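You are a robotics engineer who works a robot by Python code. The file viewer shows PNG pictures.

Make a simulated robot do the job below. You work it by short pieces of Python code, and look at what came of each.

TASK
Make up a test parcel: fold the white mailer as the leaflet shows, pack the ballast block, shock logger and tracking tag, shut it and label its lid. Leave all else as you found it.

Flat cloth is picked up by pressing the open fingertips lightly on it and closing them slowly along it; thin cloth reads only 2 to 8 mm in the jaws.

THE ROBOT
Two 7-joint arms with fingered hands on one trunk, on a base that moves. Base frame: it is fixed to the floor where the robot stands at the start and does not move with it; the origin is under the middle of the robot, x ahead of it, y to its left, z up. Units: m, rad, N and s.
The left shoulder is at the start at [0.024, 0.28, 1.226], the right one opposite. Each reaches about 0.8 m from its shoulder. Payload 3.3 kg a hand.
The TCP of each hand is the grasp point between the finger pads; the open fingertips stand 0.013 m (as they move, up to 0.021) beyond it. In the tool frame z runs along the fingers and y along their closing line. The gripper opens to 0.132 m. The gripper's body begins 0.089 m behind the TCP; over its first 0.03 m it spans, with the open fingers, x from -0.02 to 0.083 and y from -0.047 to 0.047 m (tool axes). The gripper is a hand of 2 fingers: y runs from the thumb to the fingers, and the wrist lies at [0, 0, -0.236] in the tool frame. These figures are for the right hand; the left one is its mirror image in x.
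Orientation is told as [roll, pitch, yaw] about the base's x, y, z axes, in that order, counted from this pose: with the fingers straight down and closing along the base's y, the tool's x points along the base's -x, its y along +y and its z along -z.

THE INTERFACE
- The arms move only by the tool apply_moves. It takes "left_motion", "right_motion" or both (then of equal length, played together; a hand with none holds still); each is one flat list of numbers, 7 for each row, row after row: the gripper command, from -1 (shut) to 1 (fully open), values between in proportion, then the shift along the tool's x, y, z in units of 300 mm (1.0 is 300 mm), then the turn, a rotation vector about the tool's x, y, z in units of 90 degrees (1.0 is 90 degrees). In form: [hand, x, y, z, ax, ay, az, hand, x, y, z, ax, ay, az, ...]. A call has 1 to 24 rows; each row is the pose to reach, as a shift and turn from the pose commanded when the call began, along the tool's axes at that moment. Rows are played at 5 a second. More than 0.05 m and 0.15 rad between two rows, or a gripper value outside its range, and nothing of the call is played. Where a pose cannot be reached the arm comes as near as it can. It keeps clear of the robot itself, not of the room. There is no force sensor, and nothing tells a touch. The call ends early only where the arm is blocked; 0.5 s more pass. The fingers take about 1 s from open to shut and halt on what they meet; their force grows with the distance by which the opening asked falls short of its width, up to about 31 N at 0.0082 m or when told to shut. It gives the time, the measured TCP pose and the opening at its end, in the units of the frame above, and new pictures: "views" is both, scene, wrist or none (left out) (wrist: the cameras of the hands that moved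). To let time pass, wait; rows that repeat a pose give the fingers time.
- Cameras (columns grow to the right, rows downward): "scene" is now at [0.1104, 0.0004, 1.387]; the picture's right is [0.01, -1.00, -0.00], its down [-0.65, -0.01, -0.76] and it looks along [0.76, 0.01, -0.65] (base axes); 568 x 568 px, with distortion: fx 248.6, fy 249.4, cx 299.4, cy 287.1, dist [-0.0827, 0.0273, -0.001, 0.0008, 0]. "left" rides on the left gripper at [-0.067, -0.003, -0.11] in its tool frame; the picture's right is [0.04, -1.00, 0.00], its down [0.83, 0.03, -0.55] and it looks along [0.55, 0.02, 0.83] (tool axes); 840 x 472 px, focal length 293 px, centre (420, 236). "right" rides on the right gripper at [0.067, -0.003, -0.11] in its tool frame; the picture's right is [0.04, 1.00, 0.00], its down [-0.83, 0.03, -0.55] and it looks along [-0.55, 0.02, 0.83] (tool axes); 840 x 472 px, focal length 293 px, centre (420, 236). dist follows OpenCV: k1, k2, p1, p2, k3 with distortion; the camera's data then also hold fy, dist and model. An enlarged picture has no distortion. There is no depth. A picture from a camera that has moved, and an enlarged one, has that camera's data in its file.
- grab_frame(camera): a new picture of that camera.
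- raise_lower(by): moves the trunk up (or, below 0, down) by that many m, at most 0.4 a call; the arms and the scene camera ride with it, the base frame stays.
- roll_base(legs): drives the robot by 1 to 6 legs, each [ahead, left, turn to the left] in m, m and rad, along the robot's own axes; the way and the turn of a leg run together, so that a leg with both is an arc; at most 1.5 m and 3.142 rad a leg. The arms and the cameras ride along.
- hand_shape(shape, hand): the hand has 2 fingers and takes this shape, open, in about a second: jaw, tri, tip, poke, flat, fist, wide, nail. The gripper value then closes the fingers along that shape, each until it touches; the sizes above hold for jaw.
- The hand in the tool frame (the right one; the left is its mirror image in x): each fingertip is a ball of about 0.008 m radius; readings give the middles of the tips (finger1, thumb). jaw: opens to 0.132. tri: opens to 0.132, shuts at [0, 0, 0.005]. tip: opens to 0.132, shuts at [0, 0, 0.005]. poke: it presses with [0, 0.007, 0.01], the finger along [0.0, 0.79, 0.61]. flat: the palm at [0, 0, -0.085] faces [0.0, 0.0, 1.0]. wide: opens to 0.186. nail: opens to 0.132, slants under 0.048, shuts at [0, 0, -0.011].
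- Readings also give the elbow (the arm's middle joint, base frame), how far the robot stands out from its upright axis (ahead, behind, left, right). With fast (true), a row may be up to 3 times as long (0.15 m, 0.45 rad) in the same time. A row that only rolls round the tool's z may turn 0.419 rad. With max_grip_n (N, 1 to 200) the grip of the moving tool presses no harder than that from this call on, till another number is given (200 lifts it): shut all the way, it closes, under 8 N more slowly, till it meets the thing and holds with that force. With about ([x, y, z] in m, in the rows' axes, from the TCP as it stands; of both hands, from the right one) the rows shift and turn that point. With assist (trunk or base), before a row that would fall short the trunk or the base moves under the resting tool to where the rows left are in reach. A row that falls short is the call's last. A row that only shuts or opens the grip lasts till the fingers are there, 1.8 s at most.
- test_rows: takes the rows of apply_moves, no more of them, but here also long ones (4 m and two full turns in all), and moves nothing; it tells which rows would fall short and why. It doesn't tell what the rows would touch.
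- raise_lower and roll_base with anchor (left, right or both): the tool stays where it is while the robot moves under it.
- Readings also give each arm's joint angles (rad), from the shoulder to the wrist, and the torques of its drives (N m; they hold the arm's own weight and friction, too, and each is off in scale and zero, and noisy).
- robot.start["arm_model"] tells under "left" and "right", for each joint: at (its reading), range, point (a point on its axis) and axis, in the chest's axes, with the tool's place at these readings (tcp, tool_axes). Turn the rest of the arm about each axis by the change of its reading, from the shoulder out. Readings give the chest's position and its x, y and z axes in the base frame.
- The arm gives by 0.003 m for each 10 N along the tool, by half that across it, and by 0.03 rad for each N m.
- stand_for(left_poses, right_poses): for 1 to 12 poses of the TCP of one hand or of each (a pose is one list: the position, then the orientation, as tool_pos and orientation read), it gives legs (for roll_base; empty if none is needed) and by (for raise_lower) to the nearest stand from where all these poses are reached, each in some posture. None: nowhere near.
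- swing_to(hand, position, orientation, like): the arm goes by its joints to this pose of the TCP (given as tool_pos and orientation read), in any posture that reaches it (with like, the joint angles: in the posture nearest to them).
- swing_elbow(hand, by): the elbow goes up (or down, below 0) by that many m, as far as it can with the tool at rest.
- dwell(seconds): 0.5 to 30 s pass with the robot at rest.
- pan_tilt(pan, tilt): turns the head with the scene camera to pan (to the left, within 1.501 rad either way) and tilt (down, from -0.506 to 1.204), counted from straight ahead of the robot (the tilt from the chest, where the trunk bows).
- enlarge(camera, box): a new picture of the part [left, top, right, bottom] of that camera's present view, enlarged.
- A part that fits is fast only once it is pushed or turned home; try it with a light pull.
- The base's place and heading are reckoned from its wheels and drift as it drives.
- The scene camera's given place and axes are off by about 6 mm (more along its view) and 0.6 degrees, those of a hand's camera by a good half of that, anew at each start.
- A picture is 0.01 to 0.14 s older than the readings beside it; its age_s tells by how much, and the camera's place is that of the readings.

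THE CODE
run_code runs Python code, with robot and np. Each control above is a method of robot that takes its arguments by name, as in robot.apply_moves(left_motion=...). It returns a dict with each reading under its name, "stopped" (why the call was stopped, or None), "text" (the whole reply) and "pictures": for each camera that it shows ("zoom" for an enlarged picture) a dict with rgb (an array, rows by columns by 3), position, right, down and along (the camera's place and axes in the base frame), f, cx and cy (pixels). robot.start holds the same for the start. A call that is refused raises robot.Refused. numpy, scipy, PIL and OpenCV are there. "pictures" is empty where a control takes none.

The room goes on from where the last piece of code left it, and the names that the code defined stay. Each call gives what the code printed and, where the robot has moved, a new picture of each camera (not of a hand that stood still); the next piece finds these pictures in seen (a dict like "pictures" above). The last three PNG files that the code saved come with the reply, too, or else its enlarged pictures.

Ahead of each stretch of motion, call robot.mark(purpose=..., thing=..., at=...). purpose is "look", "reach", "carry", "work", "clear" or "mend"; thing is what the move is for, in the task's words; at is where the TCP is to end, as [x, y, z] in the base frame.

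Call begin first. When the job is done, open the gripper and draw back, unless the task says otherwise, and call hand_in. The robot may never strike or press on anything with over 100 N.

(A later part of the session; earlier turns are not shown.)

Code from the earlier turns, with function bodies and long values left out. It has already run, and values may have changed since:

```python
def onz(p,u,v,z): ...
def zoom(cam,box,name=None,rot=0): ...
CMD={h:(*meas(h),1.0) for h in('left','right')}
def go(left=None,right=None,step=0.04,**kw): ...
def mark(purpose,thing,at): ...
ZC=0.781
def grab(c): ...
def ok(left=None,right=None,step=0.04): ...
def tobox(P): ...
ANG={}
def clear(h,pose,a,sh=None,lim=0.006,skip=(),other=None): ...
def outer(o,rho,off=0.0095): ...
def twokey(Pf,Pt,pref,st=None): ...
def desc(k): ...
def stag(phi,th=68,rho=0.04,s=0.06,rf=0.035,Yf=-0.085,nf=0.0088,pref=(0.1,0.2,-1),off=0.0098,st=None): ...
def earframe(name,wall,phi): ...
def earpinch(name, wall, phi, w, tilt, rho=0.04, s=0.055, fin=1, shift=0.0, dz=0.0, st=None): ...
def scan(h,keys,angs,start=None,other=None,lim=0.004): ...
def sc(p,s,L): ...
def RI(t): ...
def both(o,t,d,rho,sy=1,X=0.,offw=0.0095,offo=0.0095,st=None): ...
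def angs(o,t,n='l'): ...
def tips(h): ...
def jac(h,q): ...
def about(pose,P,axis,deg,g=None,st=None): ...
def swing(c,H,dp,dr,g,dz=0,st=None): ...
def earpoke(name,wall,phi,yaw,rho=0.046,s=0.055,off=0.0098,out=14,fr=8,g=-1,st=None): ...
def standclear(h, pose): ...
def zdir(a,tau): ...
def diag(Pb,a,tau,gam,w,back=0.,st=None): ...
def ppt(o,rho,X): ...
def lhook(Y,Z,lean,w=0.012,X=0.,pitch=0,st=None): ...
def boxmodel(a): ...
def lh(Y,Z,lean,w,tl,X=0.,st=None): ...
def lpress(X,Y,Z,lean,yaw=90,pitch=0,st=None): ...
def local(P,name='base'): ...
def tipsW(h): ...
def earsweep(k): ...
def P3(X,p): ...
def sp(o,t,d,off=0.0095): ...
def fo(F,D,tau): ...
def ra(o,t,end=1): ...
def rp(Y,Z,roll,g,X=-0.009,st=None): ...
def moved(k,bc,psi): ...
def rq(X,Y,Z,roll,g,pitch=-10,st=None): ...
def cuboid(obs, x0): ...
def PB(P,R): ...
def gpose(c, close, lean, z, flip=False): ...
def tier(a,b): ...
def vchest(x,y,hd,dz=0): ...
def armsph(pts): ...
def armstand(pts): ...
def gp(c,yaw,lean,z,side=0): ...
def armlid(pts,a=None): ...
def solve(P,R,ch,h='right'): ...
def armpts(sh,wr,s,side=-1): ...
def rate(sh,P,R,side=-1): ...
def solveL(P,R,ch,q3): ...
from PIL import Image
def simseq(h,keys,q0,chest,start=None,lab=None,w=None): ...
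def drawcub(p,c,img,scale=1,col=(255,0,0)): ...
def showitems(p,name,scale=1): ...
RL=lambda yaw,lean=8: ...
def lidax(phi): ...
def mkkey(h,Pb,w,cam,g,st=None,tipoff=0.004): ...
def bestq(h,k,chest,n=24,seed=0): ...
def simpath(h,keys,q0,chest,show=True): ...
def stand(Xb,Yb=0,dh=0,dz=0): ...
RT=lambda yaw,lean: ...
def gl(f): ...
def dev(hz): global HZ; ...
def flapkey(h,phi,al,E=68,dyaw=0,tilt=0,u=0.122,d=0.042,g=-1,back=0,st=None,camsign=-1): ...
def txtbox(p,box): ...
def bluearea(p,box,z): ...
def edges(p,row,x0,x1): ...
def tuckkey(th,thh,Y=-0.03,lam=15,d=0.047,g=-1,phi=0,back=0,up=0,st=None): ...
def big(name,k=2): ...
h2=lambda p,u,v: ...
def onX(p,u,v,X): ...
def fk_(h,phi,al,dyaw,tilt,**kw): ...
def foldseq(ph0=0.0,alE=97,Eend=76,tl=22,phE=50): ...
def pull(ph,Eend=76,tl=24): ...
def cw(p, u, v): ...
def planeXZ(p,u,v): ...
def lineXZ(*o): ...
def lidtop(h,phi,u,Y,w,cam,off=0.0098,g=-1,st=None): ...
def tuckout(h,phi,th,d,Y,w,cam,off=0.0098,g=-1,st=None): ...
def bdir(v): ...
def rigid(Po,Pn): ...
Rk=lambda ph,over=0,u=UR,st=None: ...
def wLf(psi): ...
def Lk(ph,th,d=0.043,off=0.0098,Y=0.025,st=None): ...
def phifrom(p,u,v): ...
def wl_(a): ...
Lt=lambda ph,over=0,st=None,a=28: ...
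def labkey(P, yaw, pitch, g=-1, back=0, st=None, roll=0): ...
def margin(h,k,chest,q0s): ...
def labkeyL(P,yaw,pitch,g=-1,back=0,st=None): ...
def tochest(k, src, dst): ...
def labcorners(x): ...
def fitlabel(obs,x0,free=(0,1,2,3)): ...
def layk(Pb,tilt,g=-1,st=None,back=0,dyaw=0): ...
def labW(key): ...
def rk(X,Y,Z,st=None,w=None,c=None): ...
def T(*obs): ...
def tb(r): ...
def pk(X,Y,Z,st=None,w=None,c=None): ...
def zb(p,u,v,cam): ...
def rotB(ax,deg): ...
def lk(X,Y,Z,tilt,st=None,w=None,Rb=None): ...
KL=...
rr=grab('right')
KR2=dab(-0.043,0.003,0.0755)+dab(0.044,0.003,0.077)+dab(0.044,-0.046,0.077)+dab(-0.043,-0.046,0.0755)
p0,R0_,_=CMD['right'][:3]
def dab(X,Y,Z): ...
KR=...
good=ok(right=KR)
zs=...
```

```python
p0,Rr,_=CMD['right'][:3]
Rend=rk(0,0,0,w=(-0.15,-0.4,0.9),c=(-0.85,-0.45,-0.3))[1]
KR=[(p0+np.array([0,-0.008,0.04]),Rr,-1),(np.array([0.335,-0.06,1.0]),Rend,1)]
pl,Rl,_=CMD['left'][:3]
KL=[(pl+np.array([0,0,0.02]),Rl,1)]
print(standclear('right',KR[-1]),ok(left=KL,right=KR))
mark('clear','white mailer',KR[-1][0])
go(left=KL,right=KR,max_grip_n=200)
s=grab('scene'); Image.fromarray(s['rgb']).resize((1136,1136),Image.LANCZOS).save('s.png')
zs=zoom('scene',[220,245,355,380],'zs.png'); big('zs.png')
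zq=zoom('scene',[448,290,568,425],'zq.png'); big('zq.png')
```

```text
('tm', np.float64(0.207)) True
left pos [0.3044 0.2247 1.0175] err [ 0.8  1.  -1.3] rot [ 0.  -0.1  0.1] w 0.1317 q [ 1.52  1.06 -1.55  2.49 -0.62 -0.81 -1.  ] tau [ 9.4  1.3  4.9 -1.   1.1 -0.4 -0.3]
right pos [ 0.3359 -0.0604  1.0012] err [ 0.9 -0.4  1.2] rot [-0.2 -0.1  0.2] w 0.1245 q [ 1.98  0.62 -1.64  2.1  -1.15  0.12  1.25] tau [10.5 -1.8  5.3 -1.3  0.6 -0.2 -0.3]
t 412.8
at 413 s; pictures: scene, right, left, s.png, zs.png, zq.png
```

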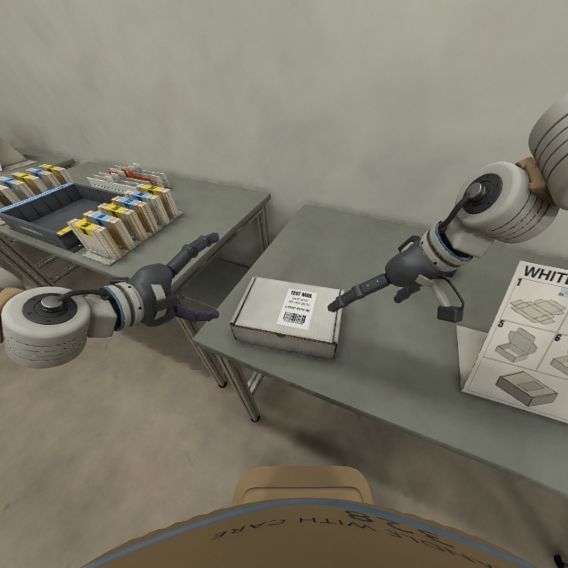

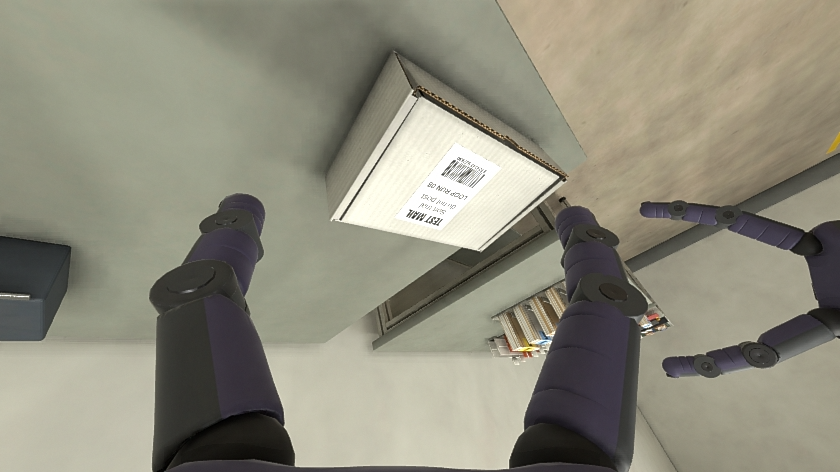

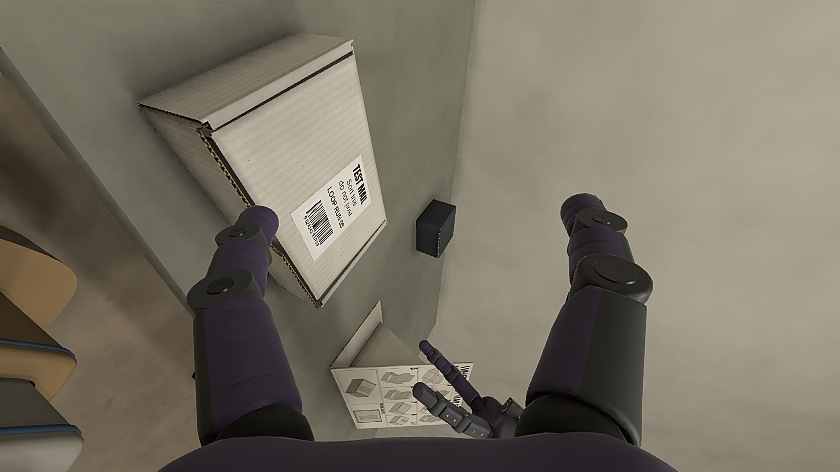

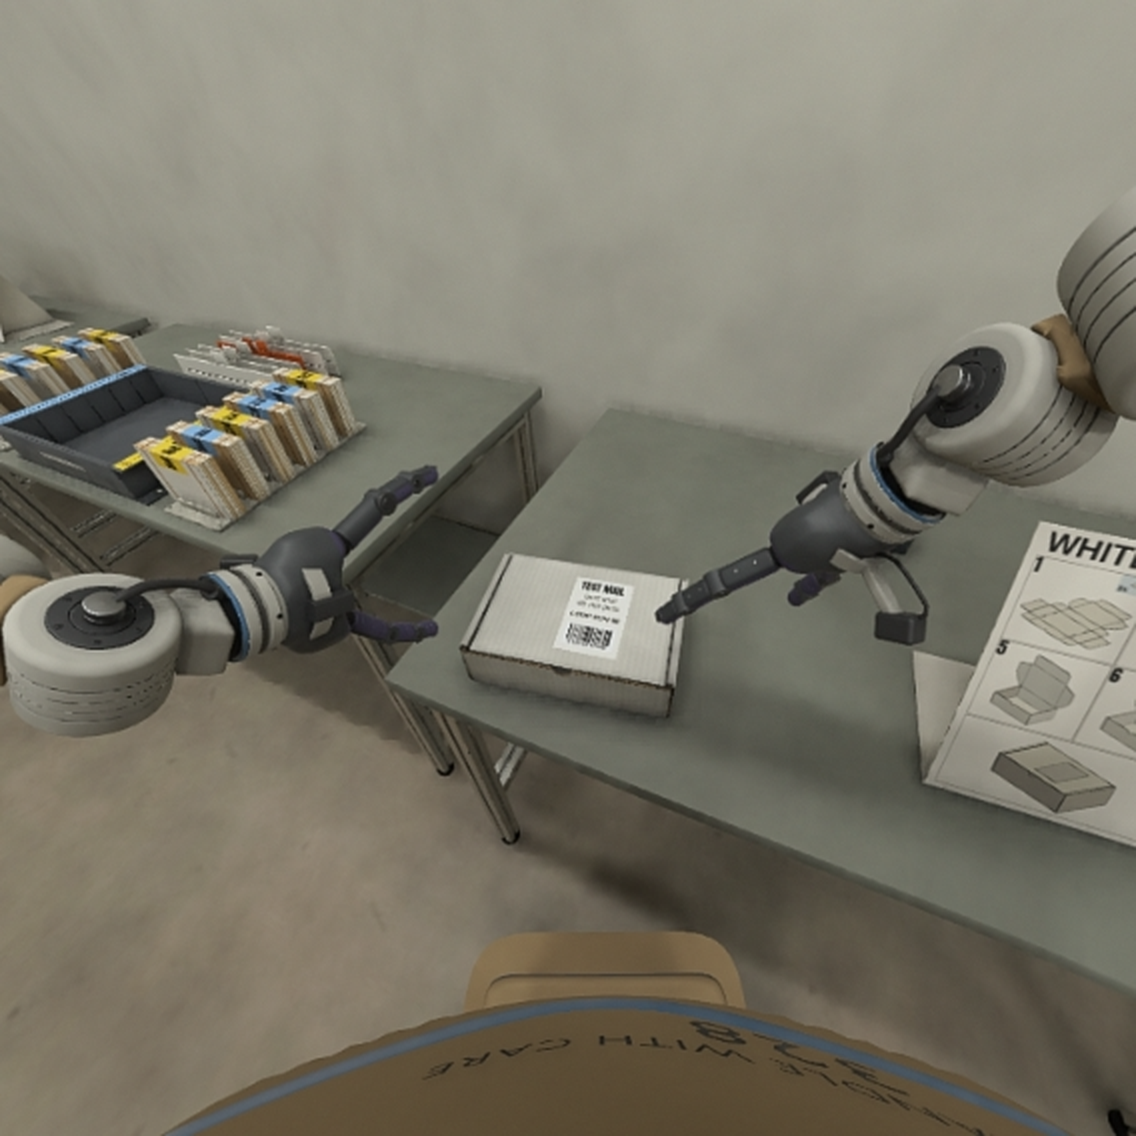

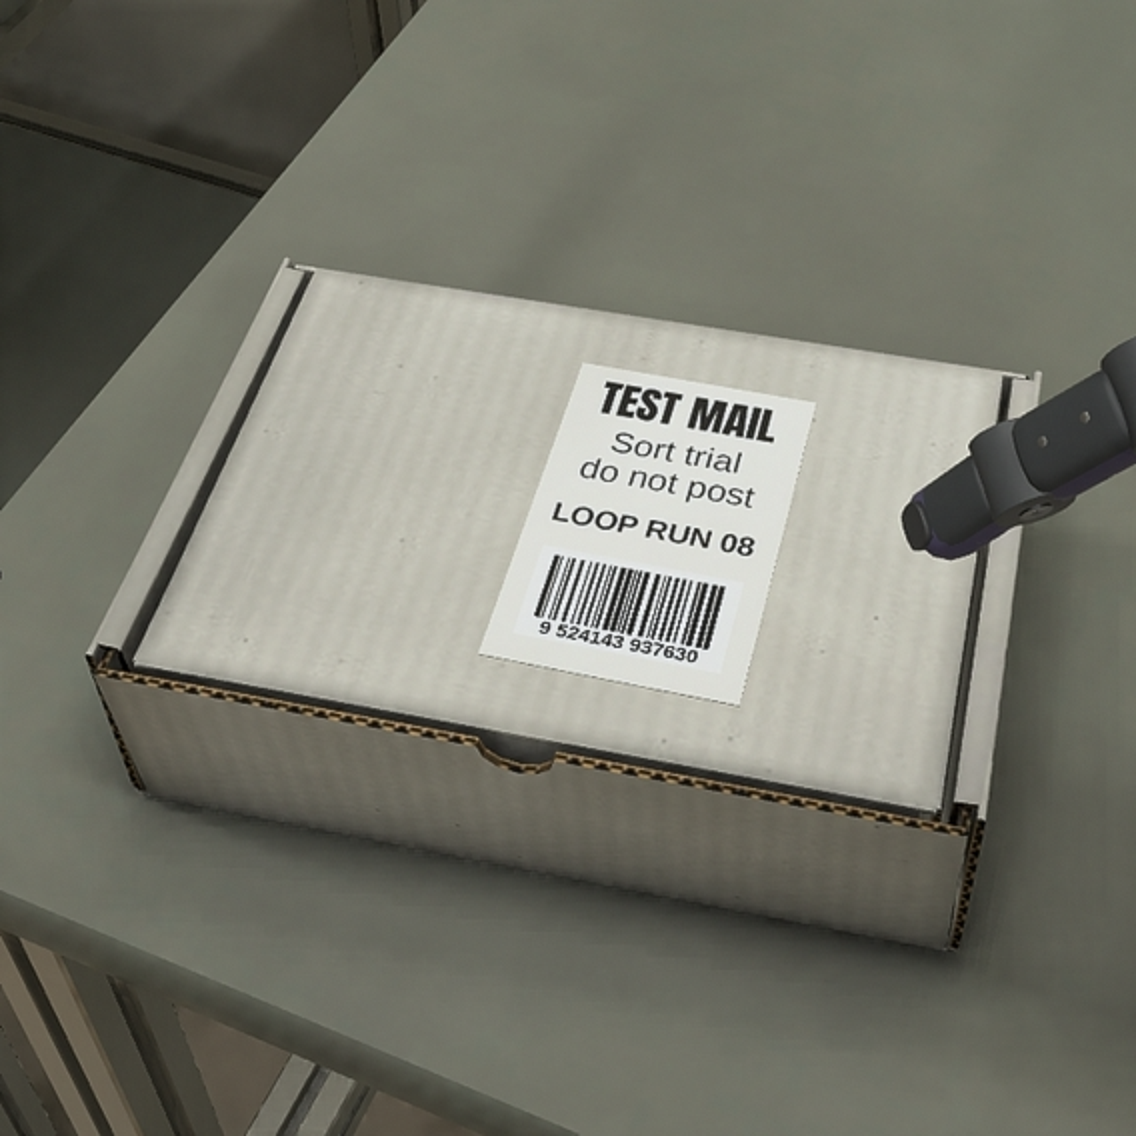

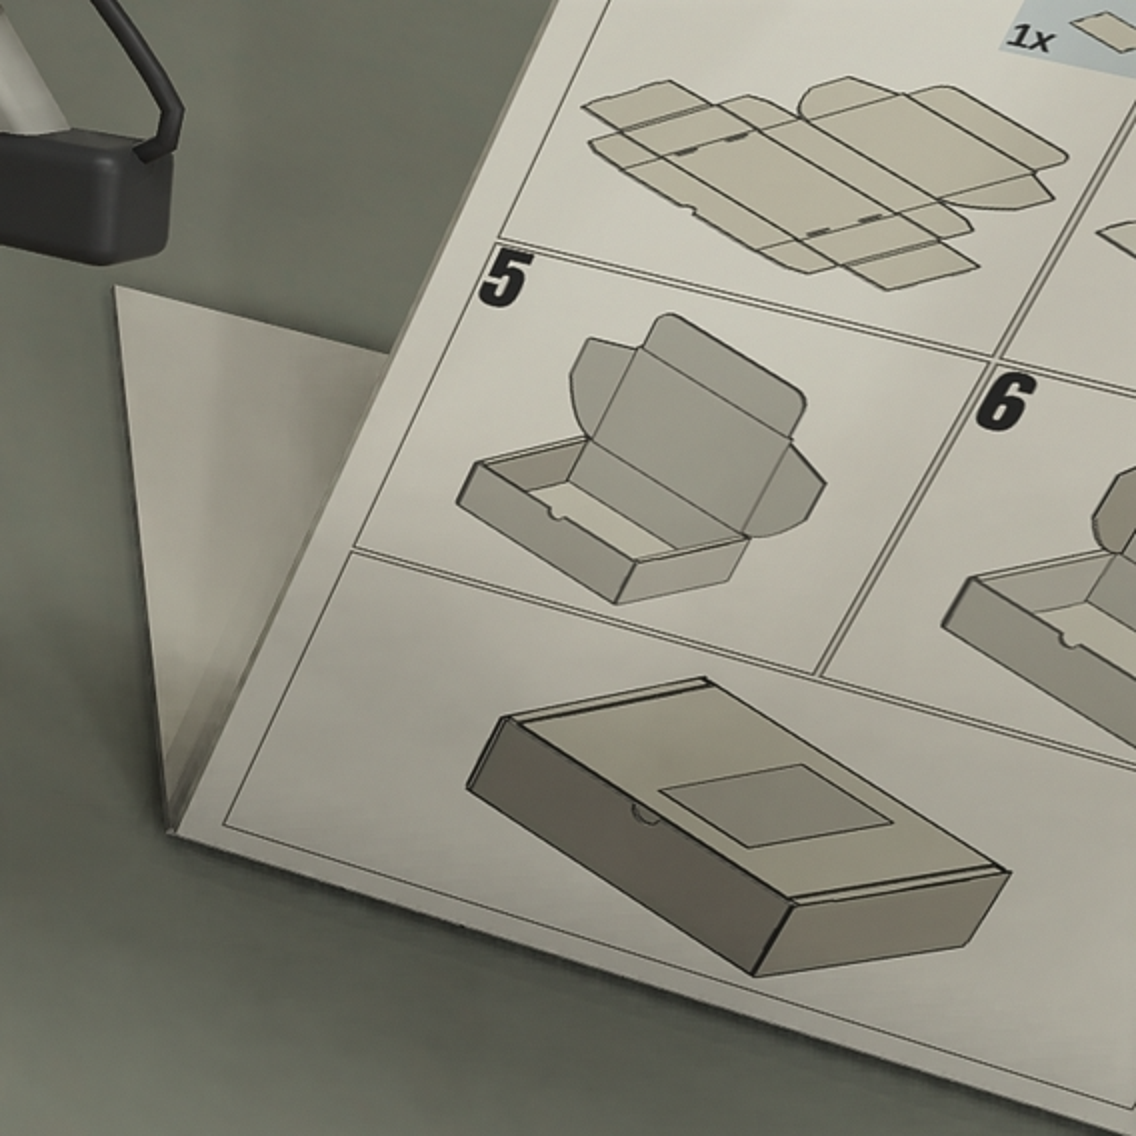

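```python
zl=zoom('left',[120,20,420,320],'zl.png')
zr=zoom('right',[300,35,600,260],'zr.png')
zl2=zoom('left',[270,140,400,280],'zl2.png')
print([tobox(t).round(3) for t in tipsW('left')],[tobox(t).round(3) for t in tipsW('right')])
```

```text
[array([-0.124,  0.121,  0.169]), array([-0.056,  0.119,  0.3  ])] [array([-0.116, -0.104,  0.235]), array([-0.039, -0.222,  0.196])]
at 413 s; pictures: zl.png, zr.png, zl2.png
```

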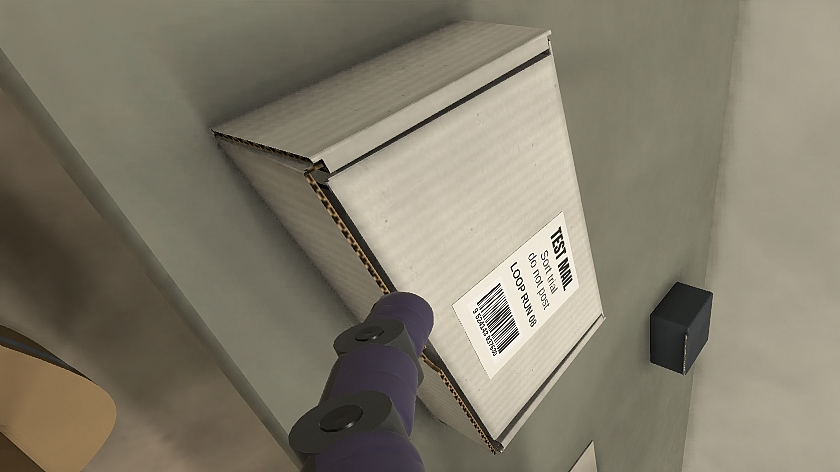

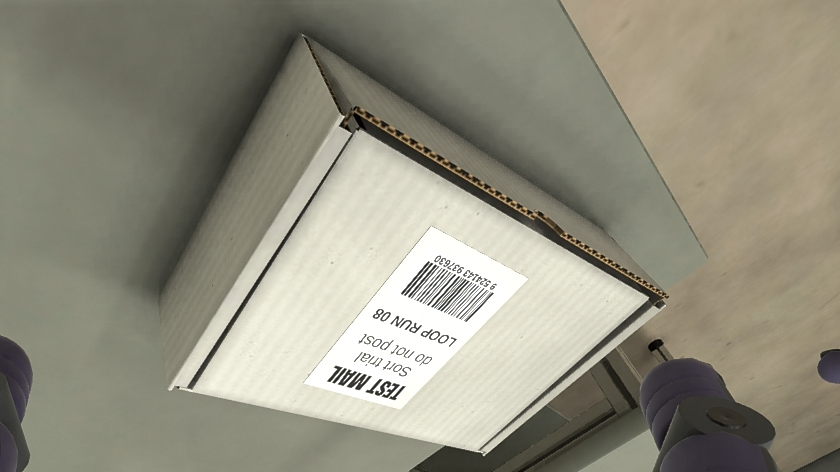

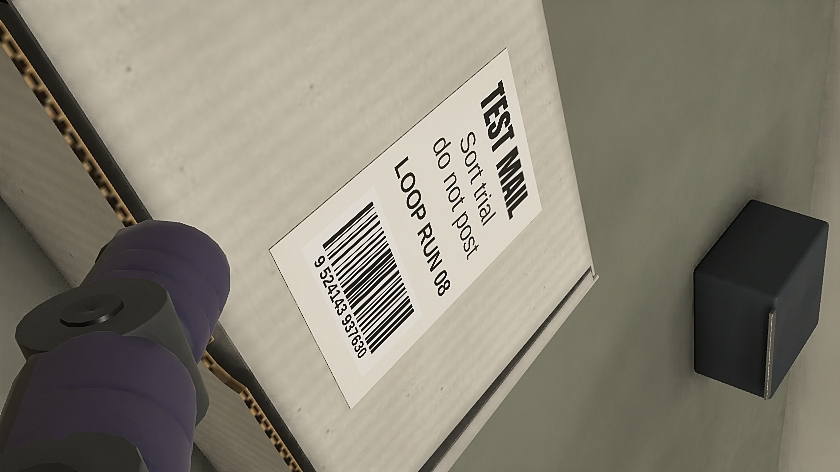

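Request:
hand_in()

```text
Handed in.
```

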